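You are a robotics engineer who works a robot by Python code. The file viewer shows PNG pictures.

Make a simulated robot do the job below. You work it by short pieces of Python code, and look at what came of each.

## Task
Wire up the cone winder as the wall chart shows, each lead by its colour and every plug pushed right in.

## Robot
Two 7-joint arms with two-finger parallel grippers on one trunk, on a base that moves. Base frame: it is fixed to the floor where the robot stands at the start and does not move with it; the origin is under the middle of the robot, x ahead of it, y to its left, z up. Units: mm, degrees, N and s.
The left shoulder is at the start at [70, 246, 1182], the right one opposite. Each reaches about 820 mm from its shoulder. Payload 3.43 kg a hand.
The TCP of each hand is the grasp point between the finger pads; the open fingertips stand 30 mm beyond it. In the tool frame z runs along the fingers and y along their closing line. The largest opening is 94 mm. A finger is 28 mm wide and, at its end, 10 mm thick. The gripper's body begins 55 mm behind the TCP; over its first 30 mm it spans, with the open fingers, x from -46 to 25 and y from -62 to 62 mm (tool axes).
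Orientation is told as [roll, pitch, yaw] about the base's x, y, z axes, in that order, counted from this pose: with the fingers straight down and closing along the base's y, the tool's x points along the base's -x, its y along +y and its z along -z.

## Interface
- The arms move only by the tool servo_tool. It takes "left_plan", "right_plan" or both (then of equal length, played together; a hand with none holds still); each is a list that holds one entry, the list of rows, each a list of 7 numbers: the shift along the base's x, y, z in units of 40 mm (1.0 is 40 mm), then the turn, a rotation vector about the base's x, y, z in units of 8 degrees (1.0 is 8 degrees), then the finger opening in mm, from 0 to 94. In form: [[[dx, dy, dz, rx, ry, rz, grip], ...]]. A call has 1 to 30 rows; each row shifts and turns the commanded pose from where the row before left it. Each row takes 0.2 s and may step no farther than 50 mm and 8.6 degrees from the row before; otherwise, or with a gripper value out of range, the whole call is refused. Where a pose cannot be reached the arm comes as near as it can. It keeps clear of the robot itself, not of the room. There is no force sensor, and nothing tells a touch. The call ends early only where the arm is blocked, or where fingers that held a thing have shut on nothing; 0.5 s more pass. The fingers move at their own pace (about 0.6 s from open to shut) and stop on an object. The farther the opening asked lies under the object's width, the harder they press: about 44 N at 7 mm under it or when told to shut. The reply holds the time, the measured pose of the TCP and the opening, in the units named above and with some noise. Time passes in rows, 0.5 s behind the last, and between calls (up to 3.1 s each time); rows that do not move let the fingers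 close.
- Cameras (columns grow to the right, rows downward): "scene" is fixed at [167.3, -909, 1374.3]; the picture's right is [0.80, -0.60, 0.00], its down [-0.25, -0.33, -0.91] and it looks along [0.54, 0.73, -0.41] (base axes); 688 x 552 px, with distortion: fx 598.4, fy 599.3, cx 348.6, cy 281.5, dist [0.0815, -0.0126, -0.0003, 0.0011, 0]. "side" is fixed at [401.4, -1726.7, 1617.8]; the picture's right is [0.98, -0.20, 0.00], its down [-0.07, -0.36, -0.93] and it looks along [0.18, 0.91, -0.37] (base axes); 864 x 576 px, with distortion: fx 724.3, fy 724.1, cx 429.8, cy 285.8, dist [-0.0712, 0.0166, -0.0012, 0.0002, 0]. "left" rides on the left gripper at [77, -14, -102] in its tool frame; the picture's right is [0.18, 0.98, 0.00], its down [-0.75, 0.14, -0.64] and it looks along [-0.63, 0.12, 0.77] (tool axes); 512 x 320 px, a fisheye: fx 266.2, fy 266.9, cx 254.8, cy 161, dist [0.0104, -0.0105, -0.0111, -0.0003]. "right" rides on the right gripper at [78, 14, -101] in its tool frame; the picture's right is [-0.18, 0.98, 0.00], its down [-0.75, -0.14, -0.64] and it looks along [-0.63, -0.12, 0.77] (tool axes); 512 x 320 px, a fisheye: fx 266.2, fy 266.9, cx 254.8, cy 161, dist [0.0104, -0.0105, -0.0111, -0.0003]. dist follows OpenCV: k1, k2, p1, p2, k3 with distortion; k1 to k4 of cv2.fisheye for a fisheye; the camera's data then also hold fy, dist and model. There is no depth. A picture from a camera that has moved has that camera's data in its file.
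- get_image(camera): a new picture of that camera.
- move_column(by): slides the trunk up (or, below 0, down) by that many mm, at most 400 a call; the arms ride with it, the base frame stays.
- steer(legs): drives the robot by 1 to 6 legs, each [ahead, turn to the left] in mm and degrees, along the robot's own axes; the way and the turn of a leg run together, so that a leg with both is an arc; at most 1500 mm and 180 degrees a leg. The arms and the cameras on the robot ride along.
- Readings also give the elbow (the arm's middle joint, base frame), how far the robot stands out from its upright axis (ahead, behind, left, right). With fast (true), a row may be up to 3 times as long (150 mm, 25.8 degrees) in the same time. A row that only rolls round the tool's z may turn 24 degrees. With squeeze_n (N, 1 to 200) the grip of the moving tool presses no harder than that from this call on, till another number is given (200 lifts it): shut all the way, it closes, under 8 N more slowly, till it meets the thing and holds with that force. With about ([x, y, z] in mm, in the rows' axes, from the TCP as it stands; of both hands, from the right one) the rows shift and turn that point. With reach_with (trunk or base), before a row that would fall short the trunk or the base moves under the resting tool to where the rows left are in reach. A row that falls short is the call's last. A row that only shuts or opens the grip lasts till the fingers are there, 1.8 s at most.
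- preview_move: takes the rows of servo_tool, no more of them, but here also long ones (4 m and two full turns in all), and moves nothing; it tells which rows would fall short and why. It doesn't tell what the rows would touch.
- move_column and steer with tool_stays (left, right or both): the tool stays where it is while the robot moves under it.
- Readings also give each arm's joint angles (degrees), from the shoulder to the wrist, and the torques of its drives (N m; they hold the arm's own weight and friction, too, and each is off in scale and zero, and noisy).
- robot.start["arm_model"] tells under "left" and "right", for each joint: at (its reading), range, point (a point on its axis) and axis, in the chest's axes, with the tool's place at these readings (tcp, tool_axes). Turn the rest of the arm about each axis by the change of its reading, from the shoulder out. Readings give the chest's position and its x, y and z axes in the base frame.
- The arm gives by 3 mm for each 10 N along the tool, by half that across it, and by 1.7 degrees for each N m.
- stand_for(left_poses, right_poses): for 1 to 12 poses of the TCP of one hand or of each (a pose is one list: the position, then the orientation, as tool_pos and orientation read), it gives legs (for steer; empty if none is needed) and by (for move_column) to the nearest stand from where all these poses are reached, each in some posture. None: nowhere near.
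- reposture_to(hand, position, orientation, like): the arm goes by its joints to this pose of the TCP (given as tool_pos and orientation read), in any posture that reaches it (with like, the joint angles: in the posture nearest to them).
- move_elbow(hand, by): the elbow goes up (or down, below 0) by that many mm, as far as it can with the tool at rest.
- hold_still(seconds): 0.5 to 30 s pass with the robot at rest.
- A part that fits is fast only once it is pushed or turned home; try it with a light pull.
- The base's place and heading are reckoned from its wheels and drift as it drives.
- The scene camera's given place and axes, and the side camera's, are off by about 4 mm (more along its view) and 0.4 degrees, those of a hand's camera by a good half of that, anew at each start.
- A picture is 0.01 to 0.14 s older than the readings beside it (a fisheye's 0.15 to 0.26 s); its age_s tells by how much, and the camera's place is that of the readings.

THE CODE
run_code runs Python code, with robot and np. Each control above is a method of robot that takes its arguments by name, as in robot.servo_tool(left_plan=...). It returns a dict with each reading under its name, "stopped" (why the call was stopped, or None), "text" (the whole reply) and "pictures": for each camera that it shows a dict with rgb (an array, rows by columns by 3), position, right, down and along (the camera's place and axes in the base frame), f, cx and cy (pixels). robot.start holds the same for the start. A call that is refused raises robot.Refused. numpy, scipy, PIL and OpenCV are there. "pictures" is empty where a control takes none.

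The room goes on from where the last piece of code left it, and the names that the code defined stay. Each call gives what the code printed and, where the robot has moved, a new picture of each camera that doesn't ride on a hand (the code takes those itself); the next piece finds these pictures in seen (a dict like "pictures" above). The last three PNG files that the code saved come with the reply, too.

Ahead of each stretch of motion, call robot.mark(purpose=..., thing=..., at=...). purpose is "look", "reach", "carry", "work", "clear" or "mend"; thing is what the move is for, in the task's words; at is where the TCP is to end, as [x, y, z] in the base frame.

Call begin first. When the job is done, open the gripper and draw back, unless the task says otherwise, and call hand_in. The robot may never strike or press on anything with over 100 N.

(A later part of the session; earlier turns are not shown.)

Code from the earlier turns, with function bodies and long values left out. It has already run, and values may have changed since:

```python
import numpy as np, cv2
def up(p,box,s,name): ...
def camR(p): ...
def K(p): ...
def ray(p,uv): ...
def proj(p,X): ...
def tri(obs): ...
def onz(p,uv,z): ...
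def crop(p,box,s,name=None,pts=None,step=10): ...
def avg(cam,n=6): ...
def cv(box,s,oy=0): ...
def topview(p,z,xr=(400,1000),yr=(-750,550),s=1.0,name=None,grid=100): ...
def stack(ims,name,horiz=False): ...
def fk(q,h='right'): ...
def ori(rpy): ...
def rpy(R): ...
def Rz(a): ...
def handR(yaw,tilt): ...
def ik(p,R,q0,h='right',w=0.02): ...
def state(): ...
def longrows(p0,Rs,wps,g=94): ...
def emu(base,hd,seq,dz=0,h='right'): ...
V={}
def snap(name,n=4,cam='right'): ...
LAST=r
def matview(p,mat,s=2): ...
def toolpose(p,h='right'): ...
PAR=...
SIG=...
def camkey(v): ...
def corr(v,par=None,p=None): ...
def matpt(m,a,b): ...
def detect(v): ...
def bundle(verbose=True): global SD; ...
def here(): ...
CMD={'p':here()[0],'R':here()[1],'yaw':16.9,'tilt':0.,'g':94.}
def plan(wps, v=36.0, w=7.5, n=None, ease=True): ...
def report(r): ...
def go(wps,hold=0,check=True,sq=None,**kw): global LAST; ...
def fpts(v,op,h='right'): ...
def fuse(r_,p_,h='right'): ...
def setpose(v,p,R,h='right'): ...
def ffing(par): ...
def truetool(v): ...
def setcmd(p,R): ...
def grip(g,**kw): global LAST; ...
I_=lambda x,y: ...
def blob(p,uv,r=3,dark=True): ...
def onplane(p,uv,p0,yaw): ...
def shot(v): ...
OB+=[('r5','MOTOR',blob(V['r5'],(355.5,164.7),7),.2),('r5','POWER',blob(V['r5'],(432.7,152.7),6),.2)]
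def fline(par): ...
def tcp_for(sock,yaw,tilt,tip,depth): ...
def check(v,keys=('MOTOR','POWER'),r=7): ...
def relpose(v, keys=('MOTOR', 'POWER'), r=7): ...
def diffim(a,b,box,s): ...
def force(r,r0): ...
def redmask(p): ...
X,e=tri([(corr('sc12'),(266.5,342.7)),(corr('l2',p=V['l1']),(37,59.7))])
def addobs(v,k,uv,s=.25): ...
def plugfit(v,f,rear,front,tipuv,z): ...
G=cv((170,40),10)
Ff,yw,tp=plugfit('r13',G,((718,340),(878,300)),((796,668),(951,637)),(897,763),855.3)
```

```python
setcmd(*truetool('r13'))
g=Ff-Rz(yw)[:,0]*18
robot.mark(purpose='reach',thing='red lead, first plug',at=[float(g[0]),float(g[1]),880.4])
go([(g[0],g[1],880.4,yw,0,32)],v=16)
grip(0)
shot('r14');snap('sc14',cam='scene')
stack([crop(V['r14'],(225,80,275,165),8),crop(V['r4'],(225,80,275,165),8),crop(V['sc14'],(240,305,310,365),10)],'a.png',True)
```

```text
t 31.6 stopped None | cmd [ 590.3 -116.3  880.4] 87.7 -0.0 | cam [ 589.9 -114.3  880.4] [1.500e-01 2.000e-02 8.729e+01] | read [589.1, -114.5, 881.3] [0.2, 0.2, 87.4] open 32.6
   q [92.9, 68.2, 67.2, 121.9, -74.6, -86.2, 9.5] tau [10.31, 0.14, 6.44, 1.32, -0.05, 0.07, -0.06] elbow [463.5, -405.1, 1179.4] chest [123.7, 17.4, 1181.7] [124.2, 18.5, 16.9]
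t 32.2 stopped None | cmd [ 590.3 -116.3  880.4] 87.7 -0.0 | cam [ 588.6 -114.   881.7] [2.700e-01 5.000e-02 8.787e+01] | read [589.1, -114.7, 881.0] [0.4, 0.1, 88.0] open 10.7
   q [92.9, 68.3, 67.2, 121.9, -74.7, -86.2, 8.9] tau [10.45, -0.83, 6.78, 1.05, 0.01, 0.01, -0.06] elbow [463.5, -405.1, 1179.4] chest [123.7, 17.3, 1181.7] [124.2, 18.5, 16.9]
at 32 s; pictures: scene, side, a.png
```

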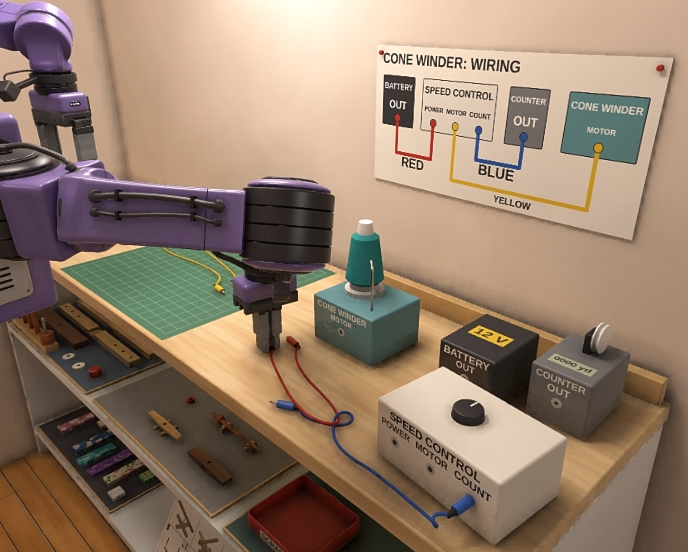

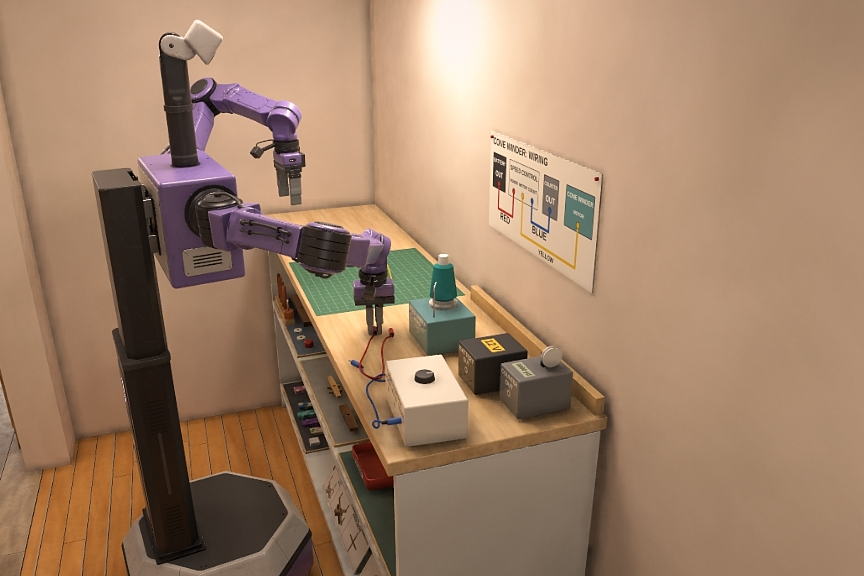

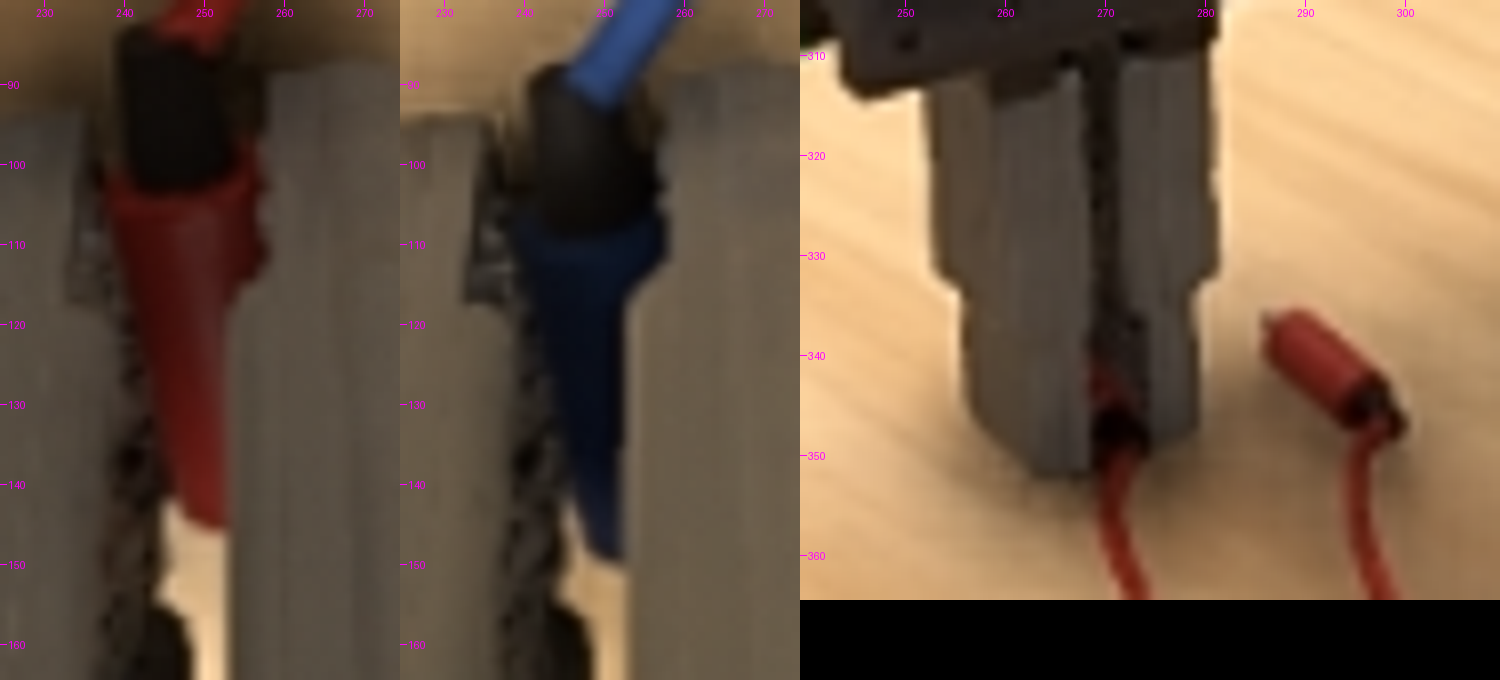

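```python
setcmd(*truetool('r14'));FREE=LAST
robot.mark(purpose='mend',thing='red lead, drawn free of the blue lead',at=[560,100,905])
go([(584,-90,900,88,0,0),(560,100,905,90,0,0)],v=18);force(LAST,FREE)
shot('r15');snap('sc15',cam='scene');snap('l15',cam='left')
stack([topview(corr('sc15'),854,xr=(440,720),yr=(-660,160),s=1.8,grid=50),topview(corr('l1',p=dict(V['l1'],rgb=V['l15']['rgb'])),854,xr=(440,720),yr=(-660,160),s=1.8,grid=50)],'b.png')
```

```text
t 35.8 stopped None | cmd [560. 100. 905.] 90.0 0.0 | cam [560.1  97.8 904.3] [-0.45 -0.48 89.83] | read [559.8, 97.0, 903.5] [-0.4, -0.4, 89.9] open 10.7
   q [93.5, 27.9, 72.3, 105.3, -66.2, -87.2, 29.7] tau [14.55, 0.58, 7.64, 0.23, -0.01, 0.1, -0.01] elbow [551.6, -224.6, 1188.8] chest [123.8, 17.5, 1181.6] [124.2, 18.5, 16.9]
force by hand (along, left, up) [ 0.  -0.2  5.2]
at 36 s; pictures: scene, side, b.png
```

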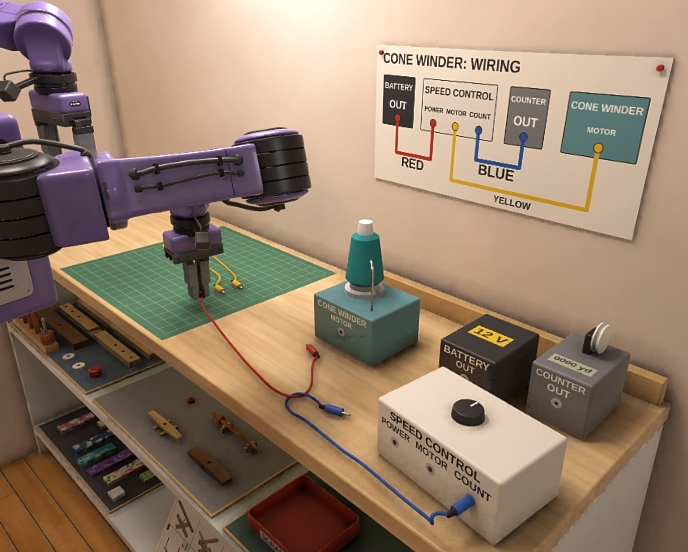

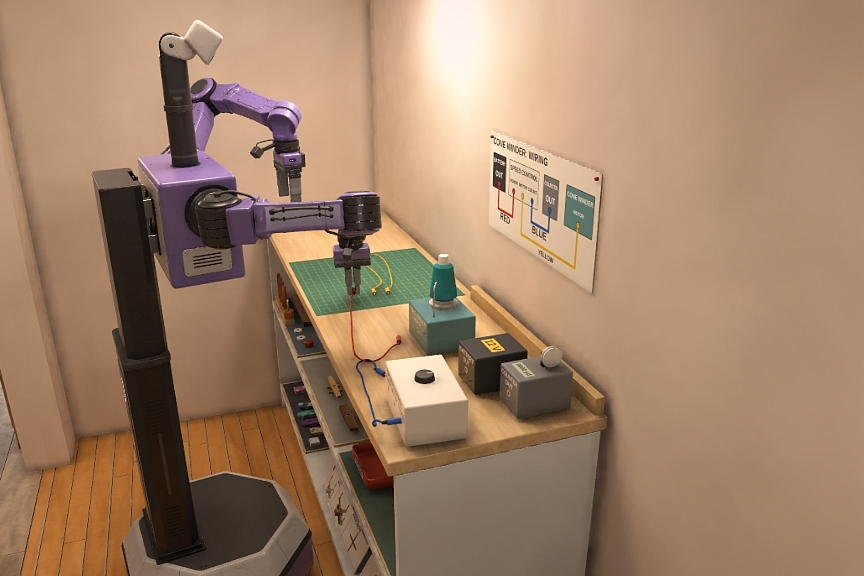

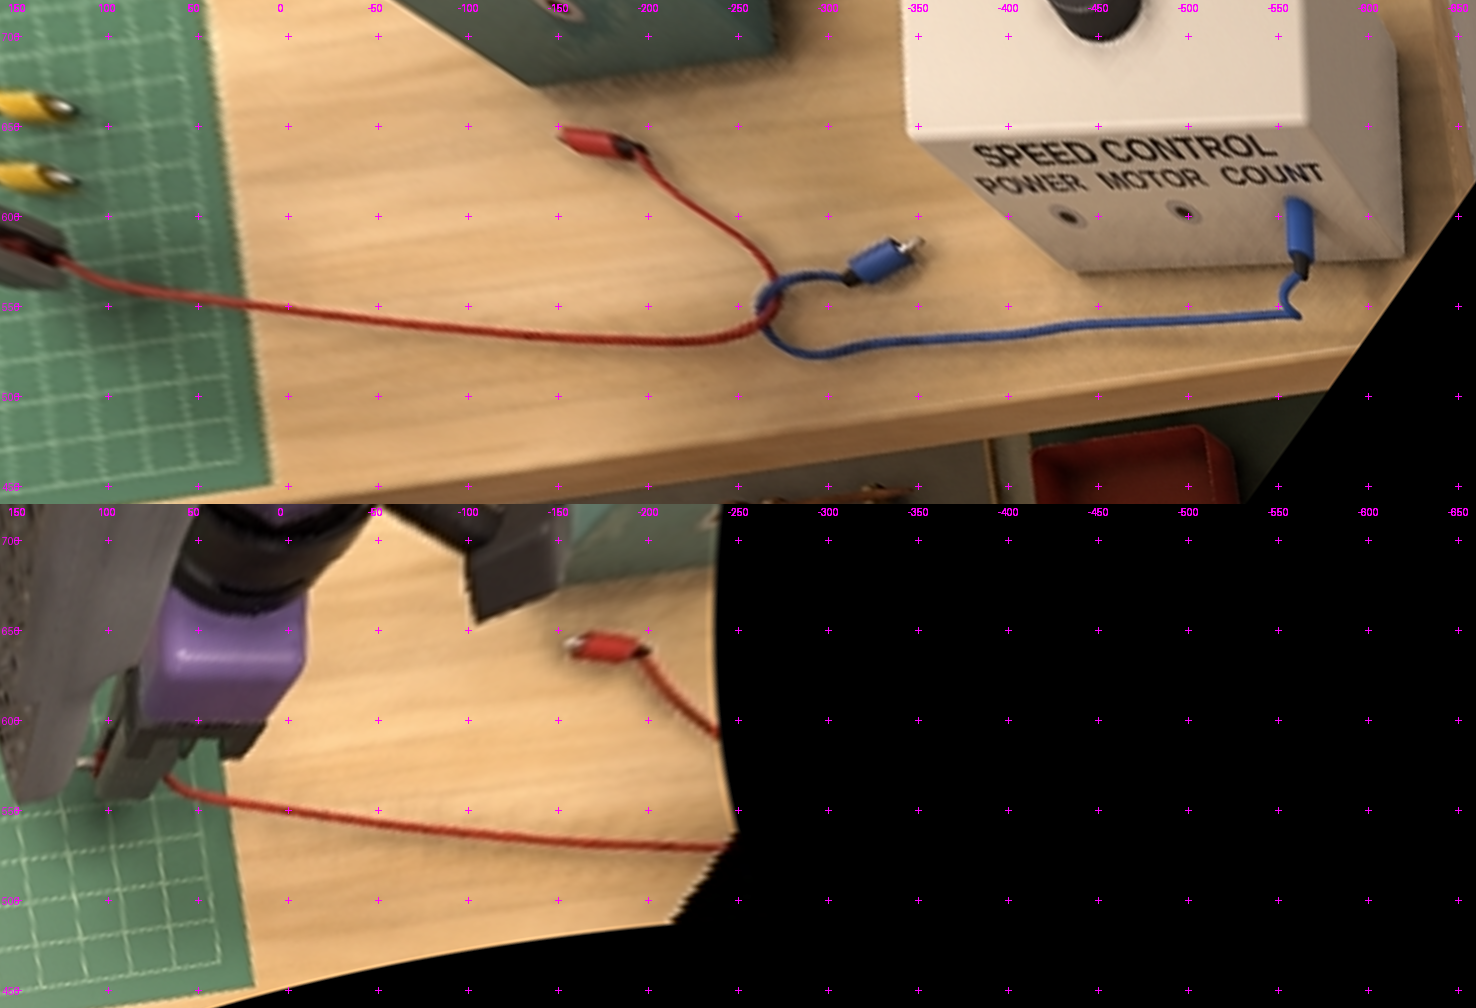

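```python
robot.mark(purpose='mend',thing='red lead, drawn free of the blue lead',at=[565,250,905])
go([(565,250,905,90,0,0)],v=18);force(LAST,FREE)
shot('r16');snap('sc16',cam='scene');snap('l16',cam='left')
def maps(n): stack([topview(corr('sc%d'%n),854,xr=(440,720),yr=(-660,160),s=1.8,grid=50),topview(corr('l1',p=dict(V['l1'],rgb=V['l%d'%n]['rgb'])),854,xr=(440,720),yr=(-660,160),s=1.8,grid=50)],'b.png')
maps(16)
```

```text
t 38.6 stopped None | cmd [565. 250. 905.] 90.0 0.0 | cam [566.7 249.7 905.6] [-0.29 -0.11 89.71] | read [566.5, 250.2, 904.9] [-0.2, -0.2, 89.9] open 10.6
   q [89.6, -2.5, 76.1, 69.3, -58.3, -91.6, 25.5] tau [16.11, -0.49, 6.95, -1.02, -0.07, 0.08, -0.07] elbow [522.8, -74.4, 1169.5] chest [123.0, 17.4, 1179.3] [124.2, 18.5, 16.9]
force by hand (along, left, up) [-0.  -0.5  6.1]
at 39 s; pictures: scene, side, b.png
```

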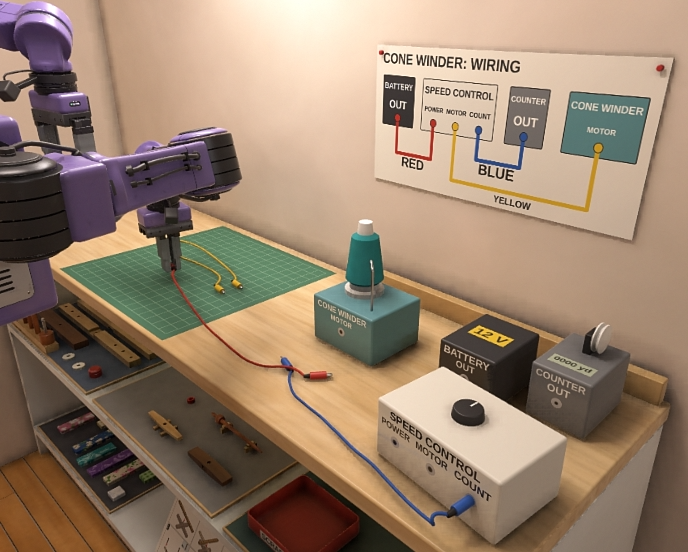

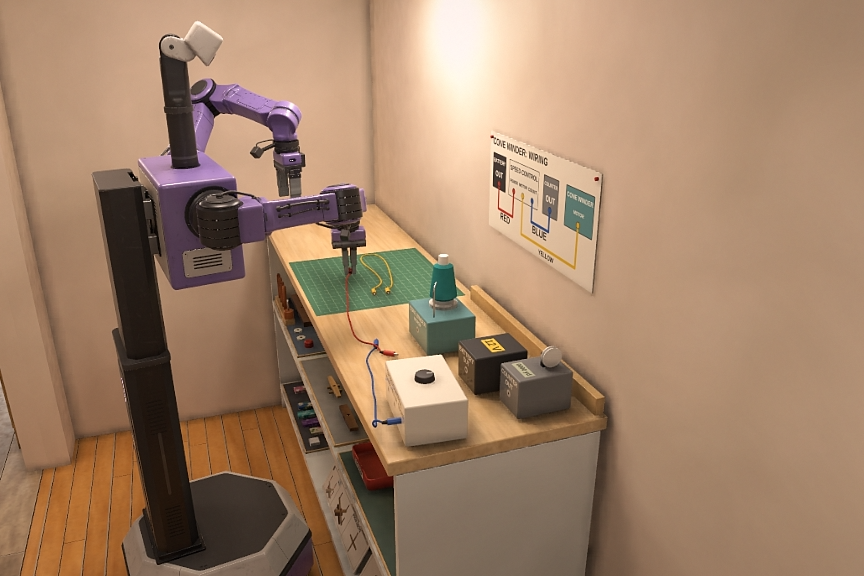

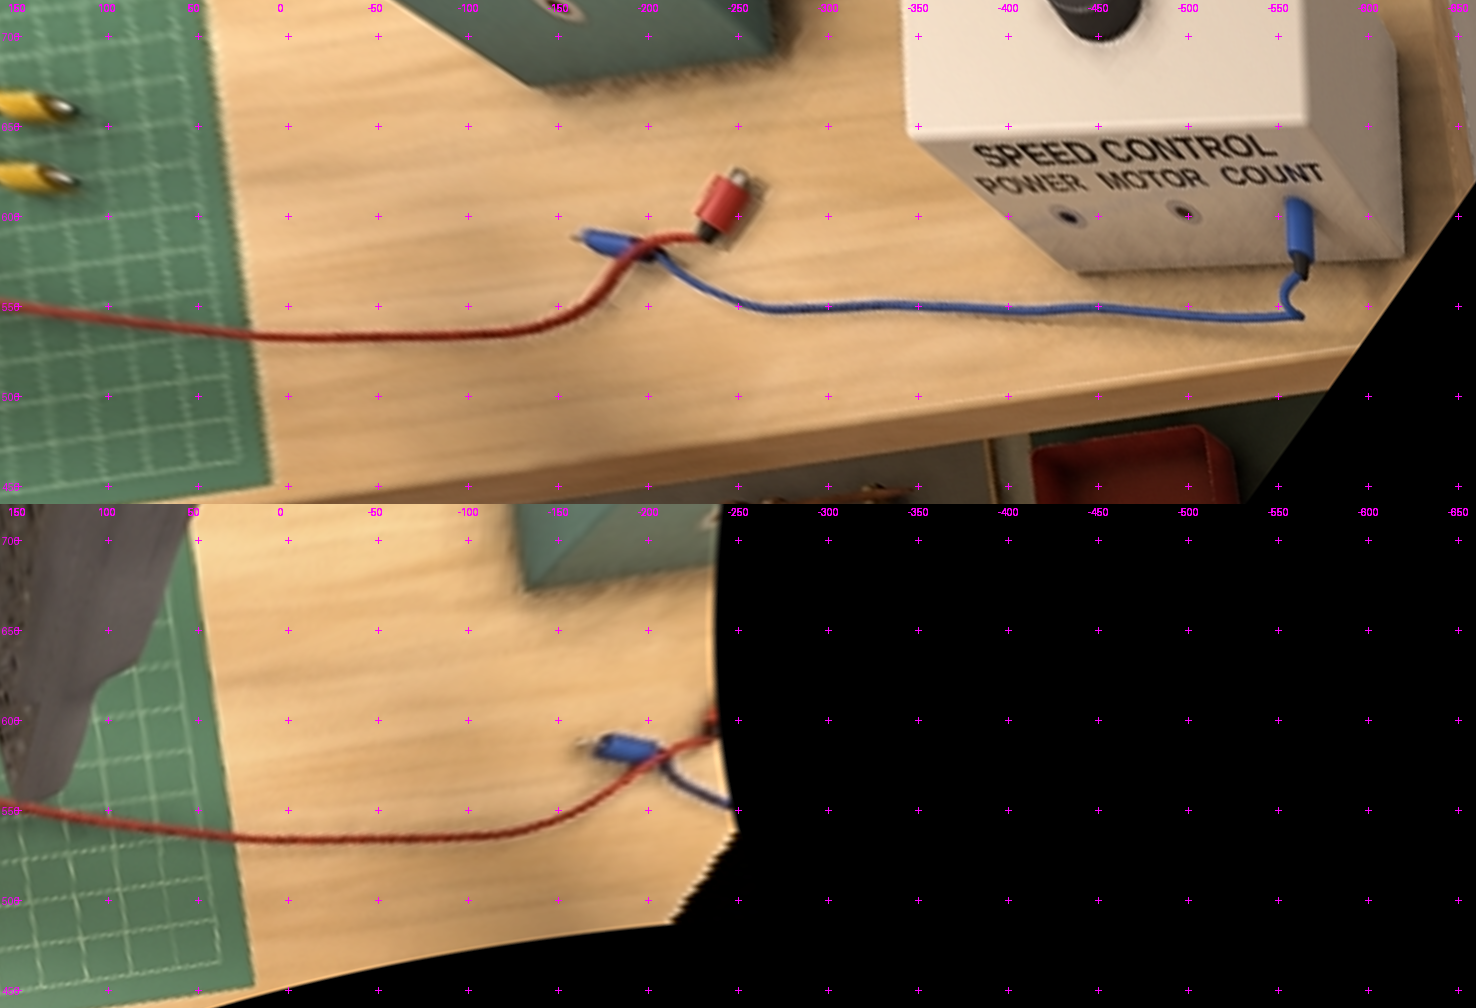

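```python
setcmd(*truetool('r16'))
robot.mark(purpose='mend',thing='red lead, drawn free of the blue lead',at=[620,260,1270])
go([(620,260,1270,85,30,0)],v=26)
shot('r17');snap('sc17',cam='scene');snap('l17',cam='left');maps(17)
```

```text
t 42.6 stopped None | cmd [ 620.  260. 1270.] 85.0 30.0 | cam [ 619.4  258.1 1270.2] [ 7.000e-02 -3.016e+01  8.474e+01] | read [619.0, 259.1, 1268.4] [0.1, -30.0, 84.9] open 10.6
   q [112.6, 7.6, 101.7, 63.5, -41.3, -99.4, 24.1] tau [16.6, 2.54, 6.14, -1.66, 0.03, 0.45, 0.01] elbow [513.6, -129.5, 1300.2] chest [121.6, 17.4, 1181.4] [124.2, 18.5, 16.9]
at 43 s; pictures: scene, side, b.png
```

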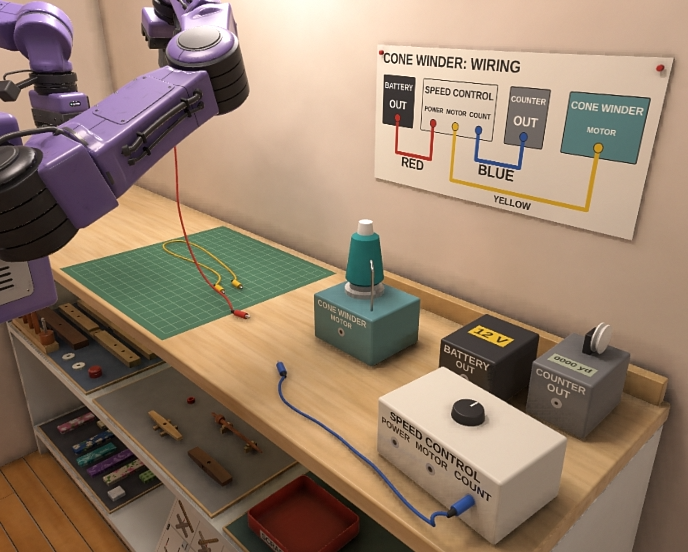

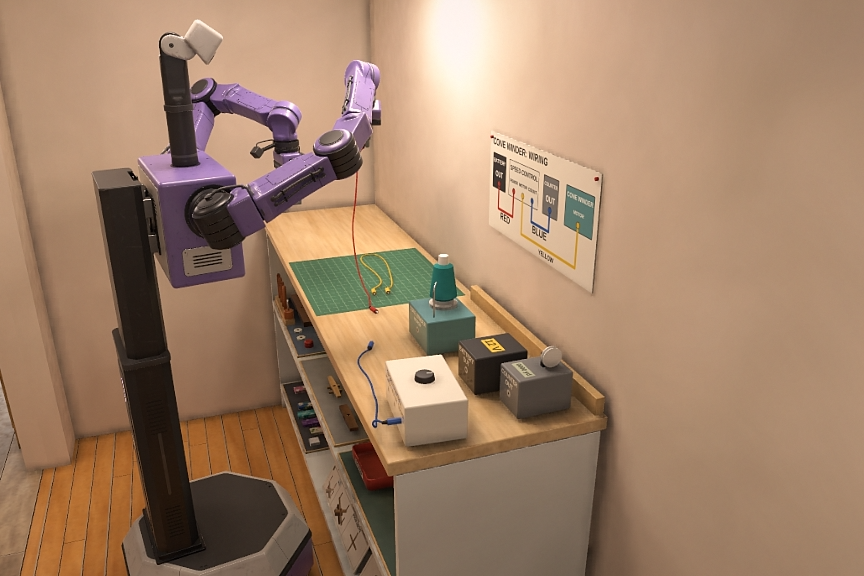

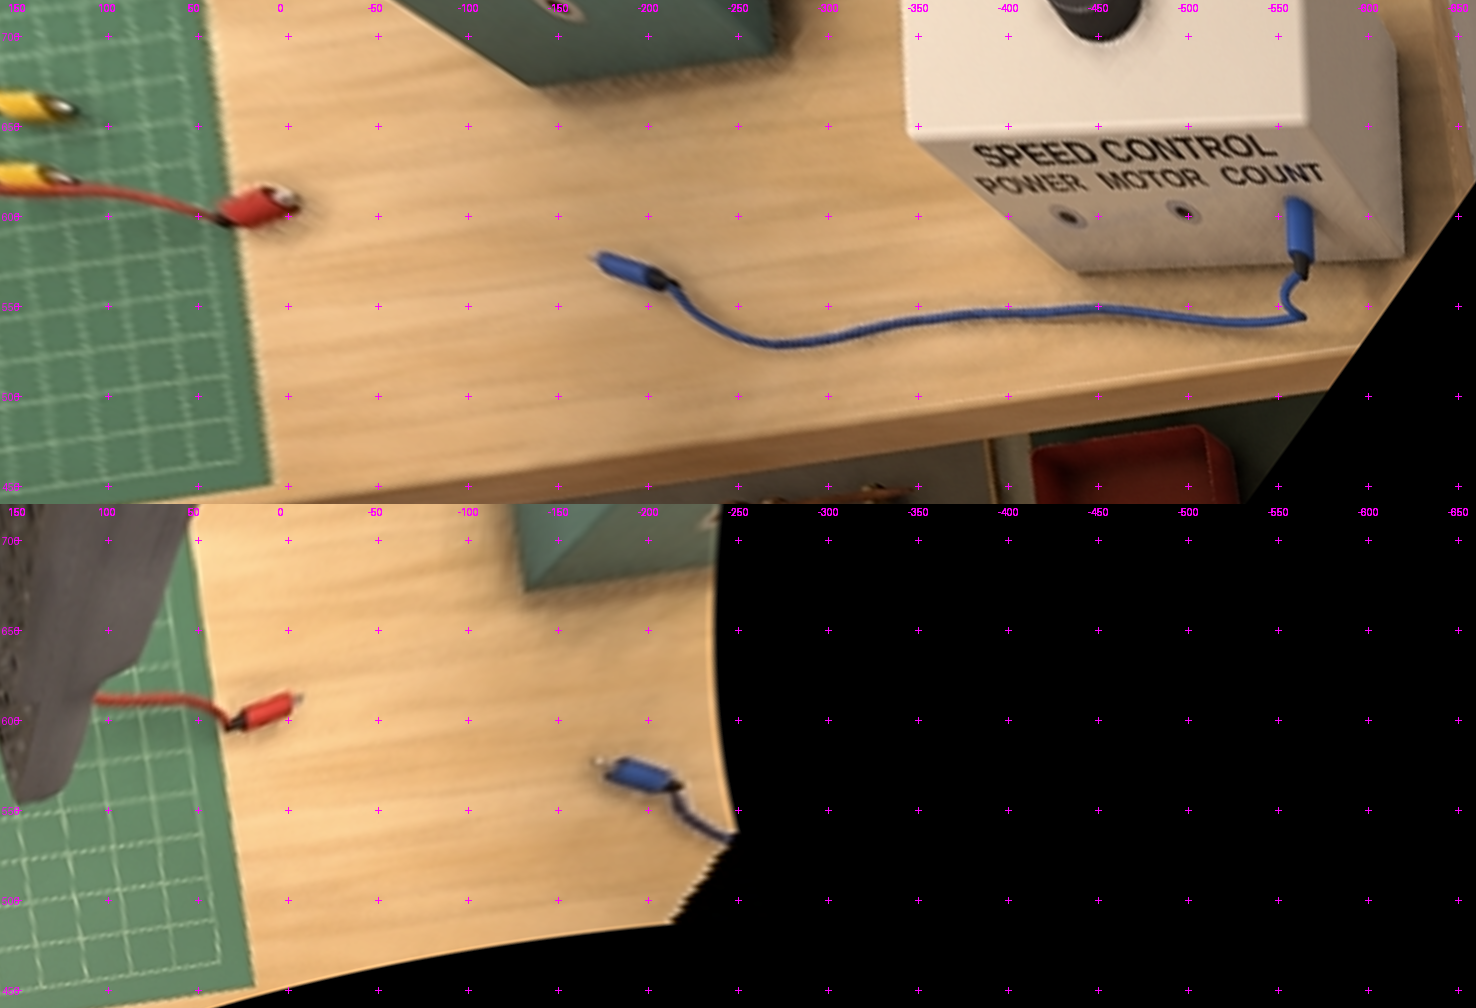

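```python
setcmd(*truetool('r17'))
robot.mark(purpose='carry',thing='red lead, first plug, to OUT on the battery',at=[712,-423,914])
go([(620,20,1275,55,28,0),(635,-210,1190,20,18,0),(665,-335,1050,10,5,0),(700,-350,935,8.3,0,0)],hold=2)
shot('r18');snap('sc18',cam='scene');snap('sd18',cam='side')
crop(V['r18'],(0,0,512,320),3,'a.png',step=20,pts=proj(corr('r18'),[PAR['p_'+k] for k in ['b_sock','c_sock','s_btl','b_ftr']]))
```

```text
t 48.2 stopped None | cmd [ 700. -350.  935.] 8.3 0.0 | cam [ 703.3 -351.8  935.8] [-0.07  0.1   8.28] | read [704.3, -350.8, 933.8] [0.0, 0.1, 8.3] open 10.6
   q [115.2, 85.8, 54.6, 93.8, -60.1, -95.3, 44.7] tau [9.1, -6.12, 7.63, -0.1, -0.04, 0.09, -0.07] elbow [392.2, -459.4, 1184.9] chest [121.6, 17.0, 1181.3] [124.2, 18.5, 16.9]
at 48 s; pictures: scene, side, a.png
```

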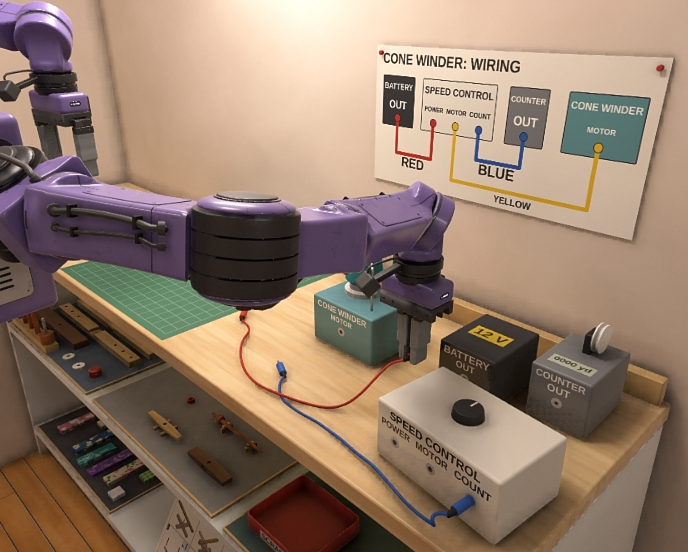

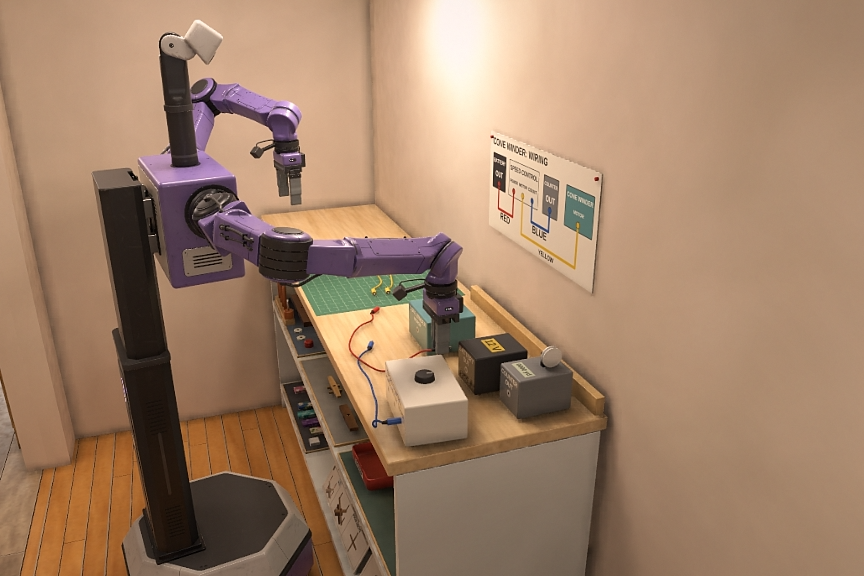

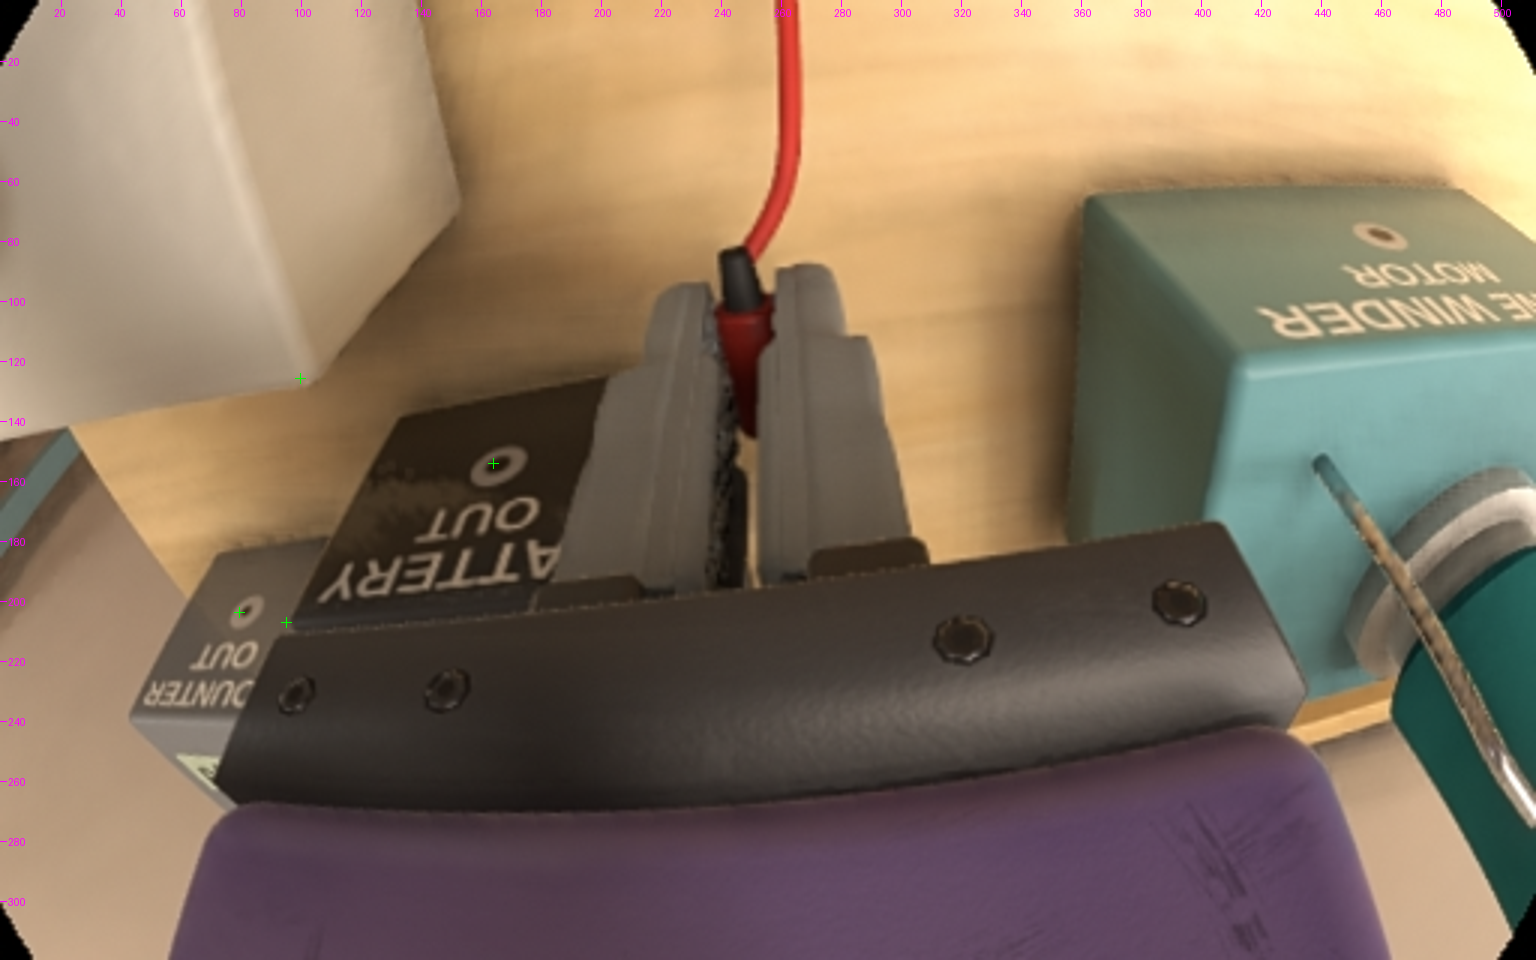

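```python
def ring(v,P0,yaw,rin,rout=7.0,span=3.5):
    # centre of a socket's ring, matched in the plane of its box's face
    c=corr(v) if isinstance(v,str) else v;Q=Rz(yaw);h=.1;n=int((rout+1.5)/h);m=n+int(span/h)
    d=np.arange(-m,m+1)*h;Y,Z=np.meshgrid(d,d)
    uv=proj(c,P0+Y.reshape(-1,1)*Q[:,1]+Z.reshape(-1,1)*Q[:,2]).astype(np.float32)
    w=cv2.remap(c['rgb'].astype(np.float32).mean(2),uv[:,0].reshape(Y.shape),uv[:,1].reshape(Y.shape),cv2.INTER_CUBIC)
    r=np.hypot(Y,Z)[m-n:m+n+1,m-n:m+n+1];best=None
    for bg in (0.,.3,.6,1.,1.3):
        t=cv2.GaussianBlur(np.where(r<rin,0,np.where(r<rout,1,bg)).astype(np.float32),(0,0),7)
        s=cv2.matchTemplate(w,t,cv2.TM_CCOEFF_NORMED);i,j=np.unravel_index(s.argmax(),s.shape)
        if best is None or s.max()>best[0]: best=(s.max(),d[j+n],d[i+n])
    X=P0+best[1]*Q[:,1]+best[2]*Q[:,2]
    return tuple(proj(c,X)[0]),round(float(best[0]),2)
SK={'b_sock':(8.3,3.2),'c_sock':(8.5,2.2),'w_sock':(7.7,3.2)}
OB[:]=[o for o in OB if not (o[0]=='sc0' and o[1] in ('c_sock','w_sock'))]
ims=[]
for v,k in [('r18','b_sock'),('r18','c_sock'),('r18','w_sock'),('sc0','c_sock'),('sc0','w_sock'),('r0','b_sock')]:
    u,q=ring(v,PAR['p_'+k],*SK[k]);print(v,k,np.round(u,2),q,proj(corr(v),PAR['p_'+k]).round(2))
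    if v!='r0': addobs(v,k,u,.2 if v[0]=='r' else .15)
    ims.append(crop(V[v],(int(u[0])-12,int(u[1])-12,int(u[0])+12,int(u[1])+12),10,pts=[u]))
SIG['v_r12']=np.array([1,1,1,.4,.4,.4])
OB[:]=[(o[0],o[1],o[2],.6) if (o[0],o[1])==('sc0','b_sock') else o for o in OB]
bundle();stack(ims,'a.png',True)
for k in ['b_sock','c_sock','w_sock','POWER','b_ftl','b_ftr','b_btl','b_btr','c_ftl','c_ftr','c_btr','s_btl']: print(k,PAR['p_'+k].round(1),SD['p_'+k].round(1))
print(truetool('r18')[0],PAR['v_r18'])
topview(corr('sc18'),853,xr=(440,800),yr=(-660,160),s=1.8,grid=50,name='b.png')
```

```text
r18 b_sock [165.64 154.68] 0.95 [[163.86 153.88]]
r18 c_sock [ 81.51 203.44] 0.94 [[ 79.31 203.57]]
r18 w_sock [461.33  77.82] 0.63 [[463.17  76.67]]
sc0 c_sock [555.84 402.68] 0.94 [[555.77 402.65]]
sc0 w_sock [340.54 331.42] 0.94 [[340.21 331.35]]
r0 b_sock [194.3  198.68] 0.79 [[194.09 198.53]]
cam_sc [ 1.41 -1.23 -0.01 -0.17  0.03  0.31] [1.23 1.07 1.4  0.03 0.07 0.04]
cam_sd [-1.49  3.22 -1.49 -0.05 -0.19 -0.26] [2.56 2.09 3.25 0.06 0.08 0.09]
cam_r [ 2.49  4.28  3.17 -0.12  0.03  0.13] [0.27 0.55 0.87 0.07 0.08 0.07]
cam_l [ 1.82 -1.17  4.42 -0.01 -0.19  0.07] [0.91 1.05 0.99 0.09 0.1  0.1 ]
odo [ 1.07 -0.04 -0.07] [0.78 0.96 0.09]
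mat [467.23  35.66   8.16 849.44  24.16  25.37] [0.46 0.42 0.08 1.01 0.03 0.04]
l0 grid rms 0.23 83 [ 0.11 -0.13  0.03  0.01 -0.   -0.04]
l1 grid rms 0.14 141 [-0.02  0.06  0.12 -0.01 -0.03  0.05]
r0 grid rms 0.15 123 [-0.07  0.22 -0.01  0.03  0.01  0.01]
r1 grid rms 0.16 131 [ 0.78  0.2   1.07  0.08 -0.03  0.06]
r2 grid rms 0.07 68 [ 1.28  0.22 -0.3  -0.02  0.31 -0.46]
r4 grid rms 0.1 39 [-0.24  0.12  0.13 -0.04 -0.03  0.01]
sc0 grid rms 0.1 162 [0.]
sd0 grid rms 0.27 42 [0.]
b_sock [ 744.1 -417.4  888.1] [0.6 0.6 1.1]
c_sock [ 802.2 -530.5  888.3] [0.7 0.7 1.1]
w_sock [ 680.4 -200.3  888.7] [0.4 0.5 1.1]
POWER [ 571.  -464.   888.2] [0.9 0.8 1.4]
b_ftl [ 739.1 -371.5  934. ] [1.  1.1 1.3]
b_ftr [ 751.7 -460.6  934.1] [1.1 1.1 1.4]
b_btl [ 854.6 -355.   934.3] [1.2 1.2 1.4]
b_btr [ 867.2 -446.5  934.4] [1.2 1.2 1.4]
c_ftl [ 797.5 -489.   933.2] [1.2 1.1 1.4]
c_ftr [ 810.2 -570.   933.1] [1.2 1.1 1.4]
c_btr [ 925.3 -553.3  934.2] [1.9 1.5 1.7]
s_btl [ 688.6 -426.2  934.4] [1.  1.1 1.3]
[ 702.58798857 -351.33337876  935.73968201] [-1.33998264e-01  3.51793586e-02 -1.09460582e+00 -7.93558573e-04
  2.47461269e-02 -1.29385916e-02]
at 48 s; pictures: a.png, b.png
```

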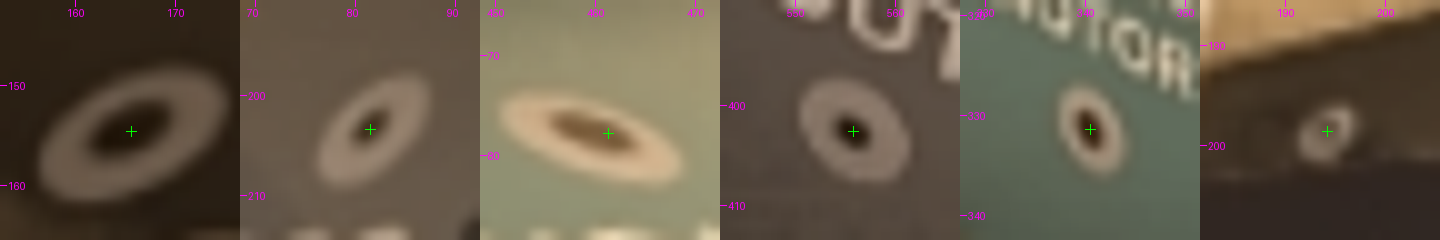

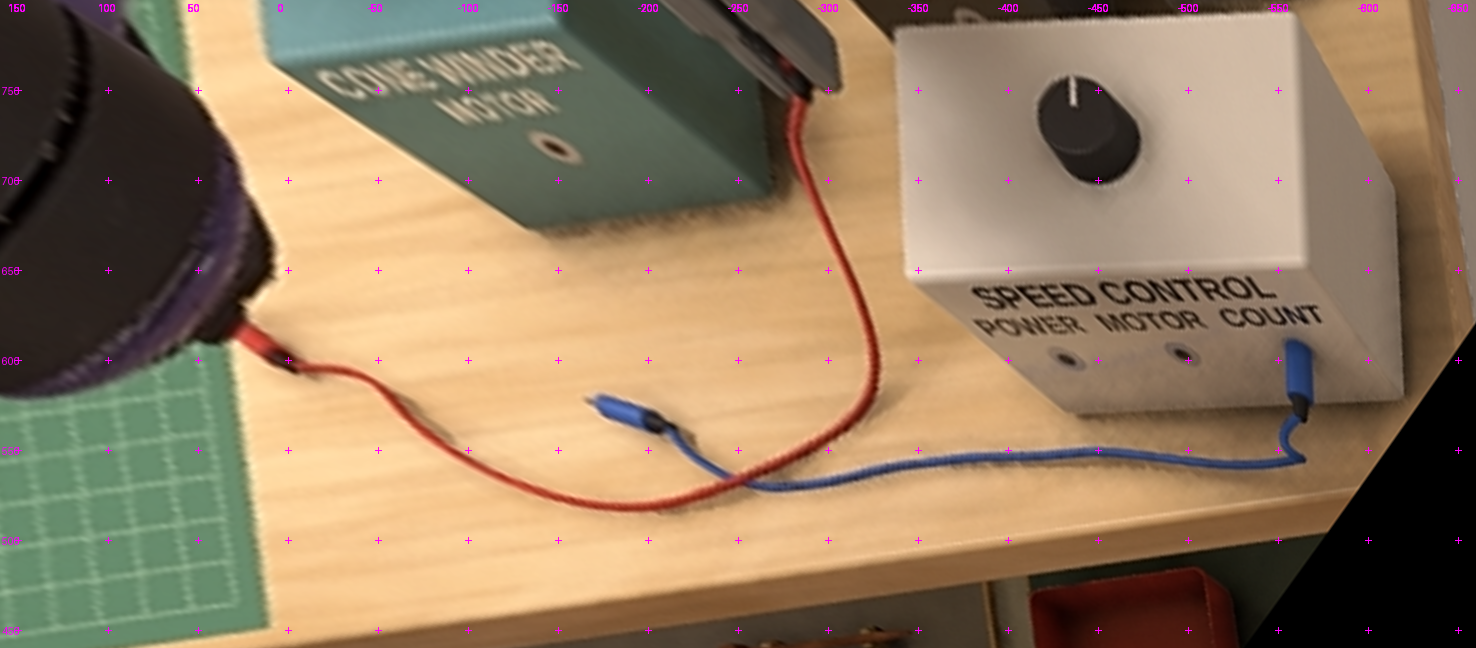

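```python
OB[:]=[o for o in OB if (o[0],o[1])!=('r18','w_sock')]
b=blob(V['r18'],(459.7,77.8),5);X=onplane(corr('r18'),b,PAR['p_w_sock'],7.7);u,q=ring('r18',X,7.7,3.2);print(b,u,q);addobs('r18','w_sock',u,.2)
bundle(False)
for k in ['b_sock','c_sock','w_sock','POWER']: print(k,PAR['p_'+k].round(1),SD['p_'+k].round(1))
print(truetool('r18')[0],PAR['v_r18'],PAR['cam_r'])
setcmd(*truetool('r18'));FREE=LAST
robot.mark(purpose='mend',thing='red lead, lifted off the blue lead',at=[760,-438,1015])
go([(715,-375,1115,4,0,0),(760,-438,1015,0,0,0)],v=26,hold=1)
shot('r19');snap('sc19',cam='scene')
topview(corr('sc19'),853,xr=(440,800),yr=(-660,160),s=1.8,grid=50,name='b.png')
```

```text
(459.8249277188742, 77.79952079191021) (np.float64(459.8833027265722), np.float64(77.91759335401436)) 0.91
b_sock [ 744.1 -417.4  888. ] [0.6 0.6 1.1]
c_sock [ 802.1 -530.7  888.4] [0.8 0.7 1.1]
w_sock [ 680.4 -200.4  888.7] [0.4 0.5 1.1]
POWER [ 571.1 -463.9  888.1] [0.9 0.8 1.4]
[ 702.07462141 -350.98936534  936.43231918] [ 0.10301066  0.09319267 -1.96395642 -0.00933189 -0.01285372 -0.03946371] [ 2.50815053  4.29980887  3.03480768 -0.12268556  0.0362641   0.11343303]
t 51.8 stopped None | cmd [ 760. -438. 1015.] -0.0 0.0 | cam [ 759.3 -436.3 1014.8] [0.01 0.07 0.06] | read [758.1, -435.9, 1015.6] [0.1, 0.2, 0.1] open 10.6
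   q [113.1, 77.8, 65.1, 67.4, -49.4, -109.2, 40.4] tau [10.78, -5.76, 6.97, -0.74, -0.06, 0.09, -0.05] elbow [421.8, -438.2, 1206.6] chest [121.5, 17.0, 1181.4] [124.2, 18.5, 16.9]
at 52 s; pictures: scene, side, b.png
```

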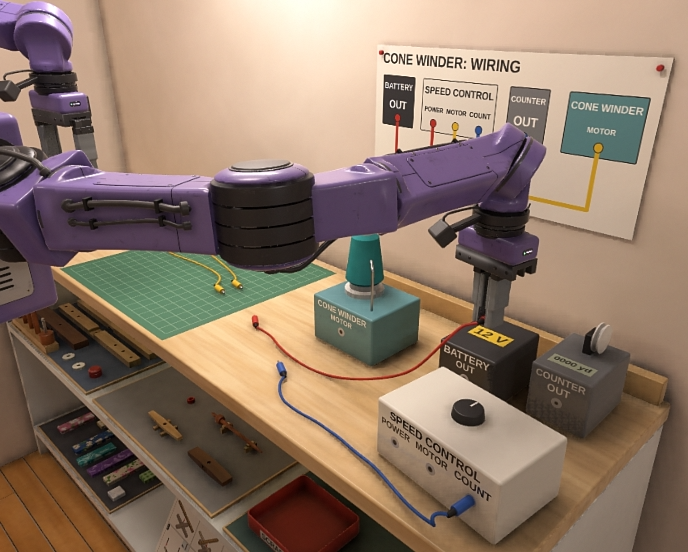

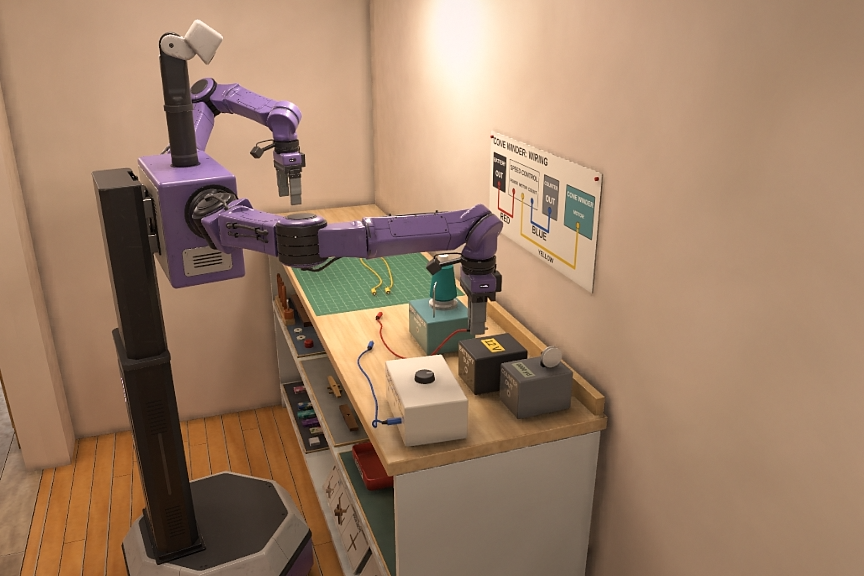

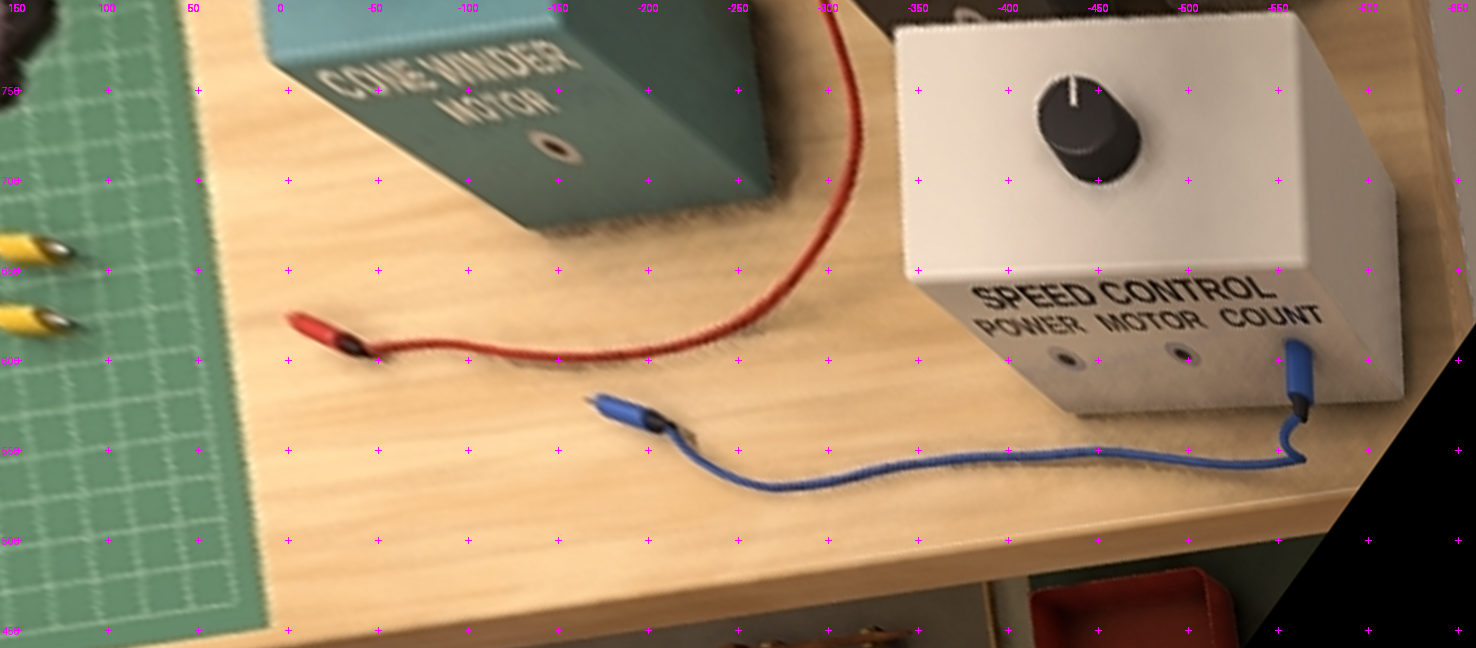

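```python
def setcmd_blend(v,w=.5):
    p,R=truetool(v);setcmd(w*p+(1-w)*CMD['p'],R)
setcmd_blend('r19',.8)
tip=np.array([-25.3,0,25.6]);S=PAR['p_b_sock'].copy();S[2]=888.5;YW=8.1
a=tcp_for(S,YW,0,tip,-6);print(a)
robot.mark(purpose='carry',thing='red lead, first plug, to OUT on the battery',at=[float(x) for x in a[:3].round()])
go([(716,-412,980,4,0,0),(a[0]-2,a[1]+14,935,YW,0,0),np.r_[a,0]],v=16,hold=2)
shot('r20');snap('sc20',cam='scene');snap('sd20',cam='side')
crop(V['r20'],(0,0,512,320),3,'a.png',step=20,pts=proj(corr('r20'),[PAR['p_'+k] for k in ['b_sock','c_sock','w_sock','s_btl','b_ftr','b_ftl']]))
topview(corr('sc20'),853,xr=(440,800),yr=(-660,160),s=1.8,grid=50,name='b.png')
```

```text
[ 713.13929401 -421.7793753   914.1           8.1           0.        ]
t 54.5 stopped None | cmd [ 713.1 -421.8  914.1] 8.1 0.0 | cam [ 715.  -421.3  913.7] [-0.16  0.15  8.06] | read [714.2, -420.9, 913.4] [-0.1, 0.0, 8.1] open 10.6
   q [108.2, 86.1, 57.8, 81.9, -59.8, -91.3, 30.9] tau [8.97, -4.28, 7.35, -0.5, -0.03, 0.04, -0.03] elbow [389.8, -455.6, 1180.3] chest [121.5, 17.0, 1181.4] [124.2, 18.5, 16.9]
at 55 s; pictures: scene, side, a.png, b.png
```

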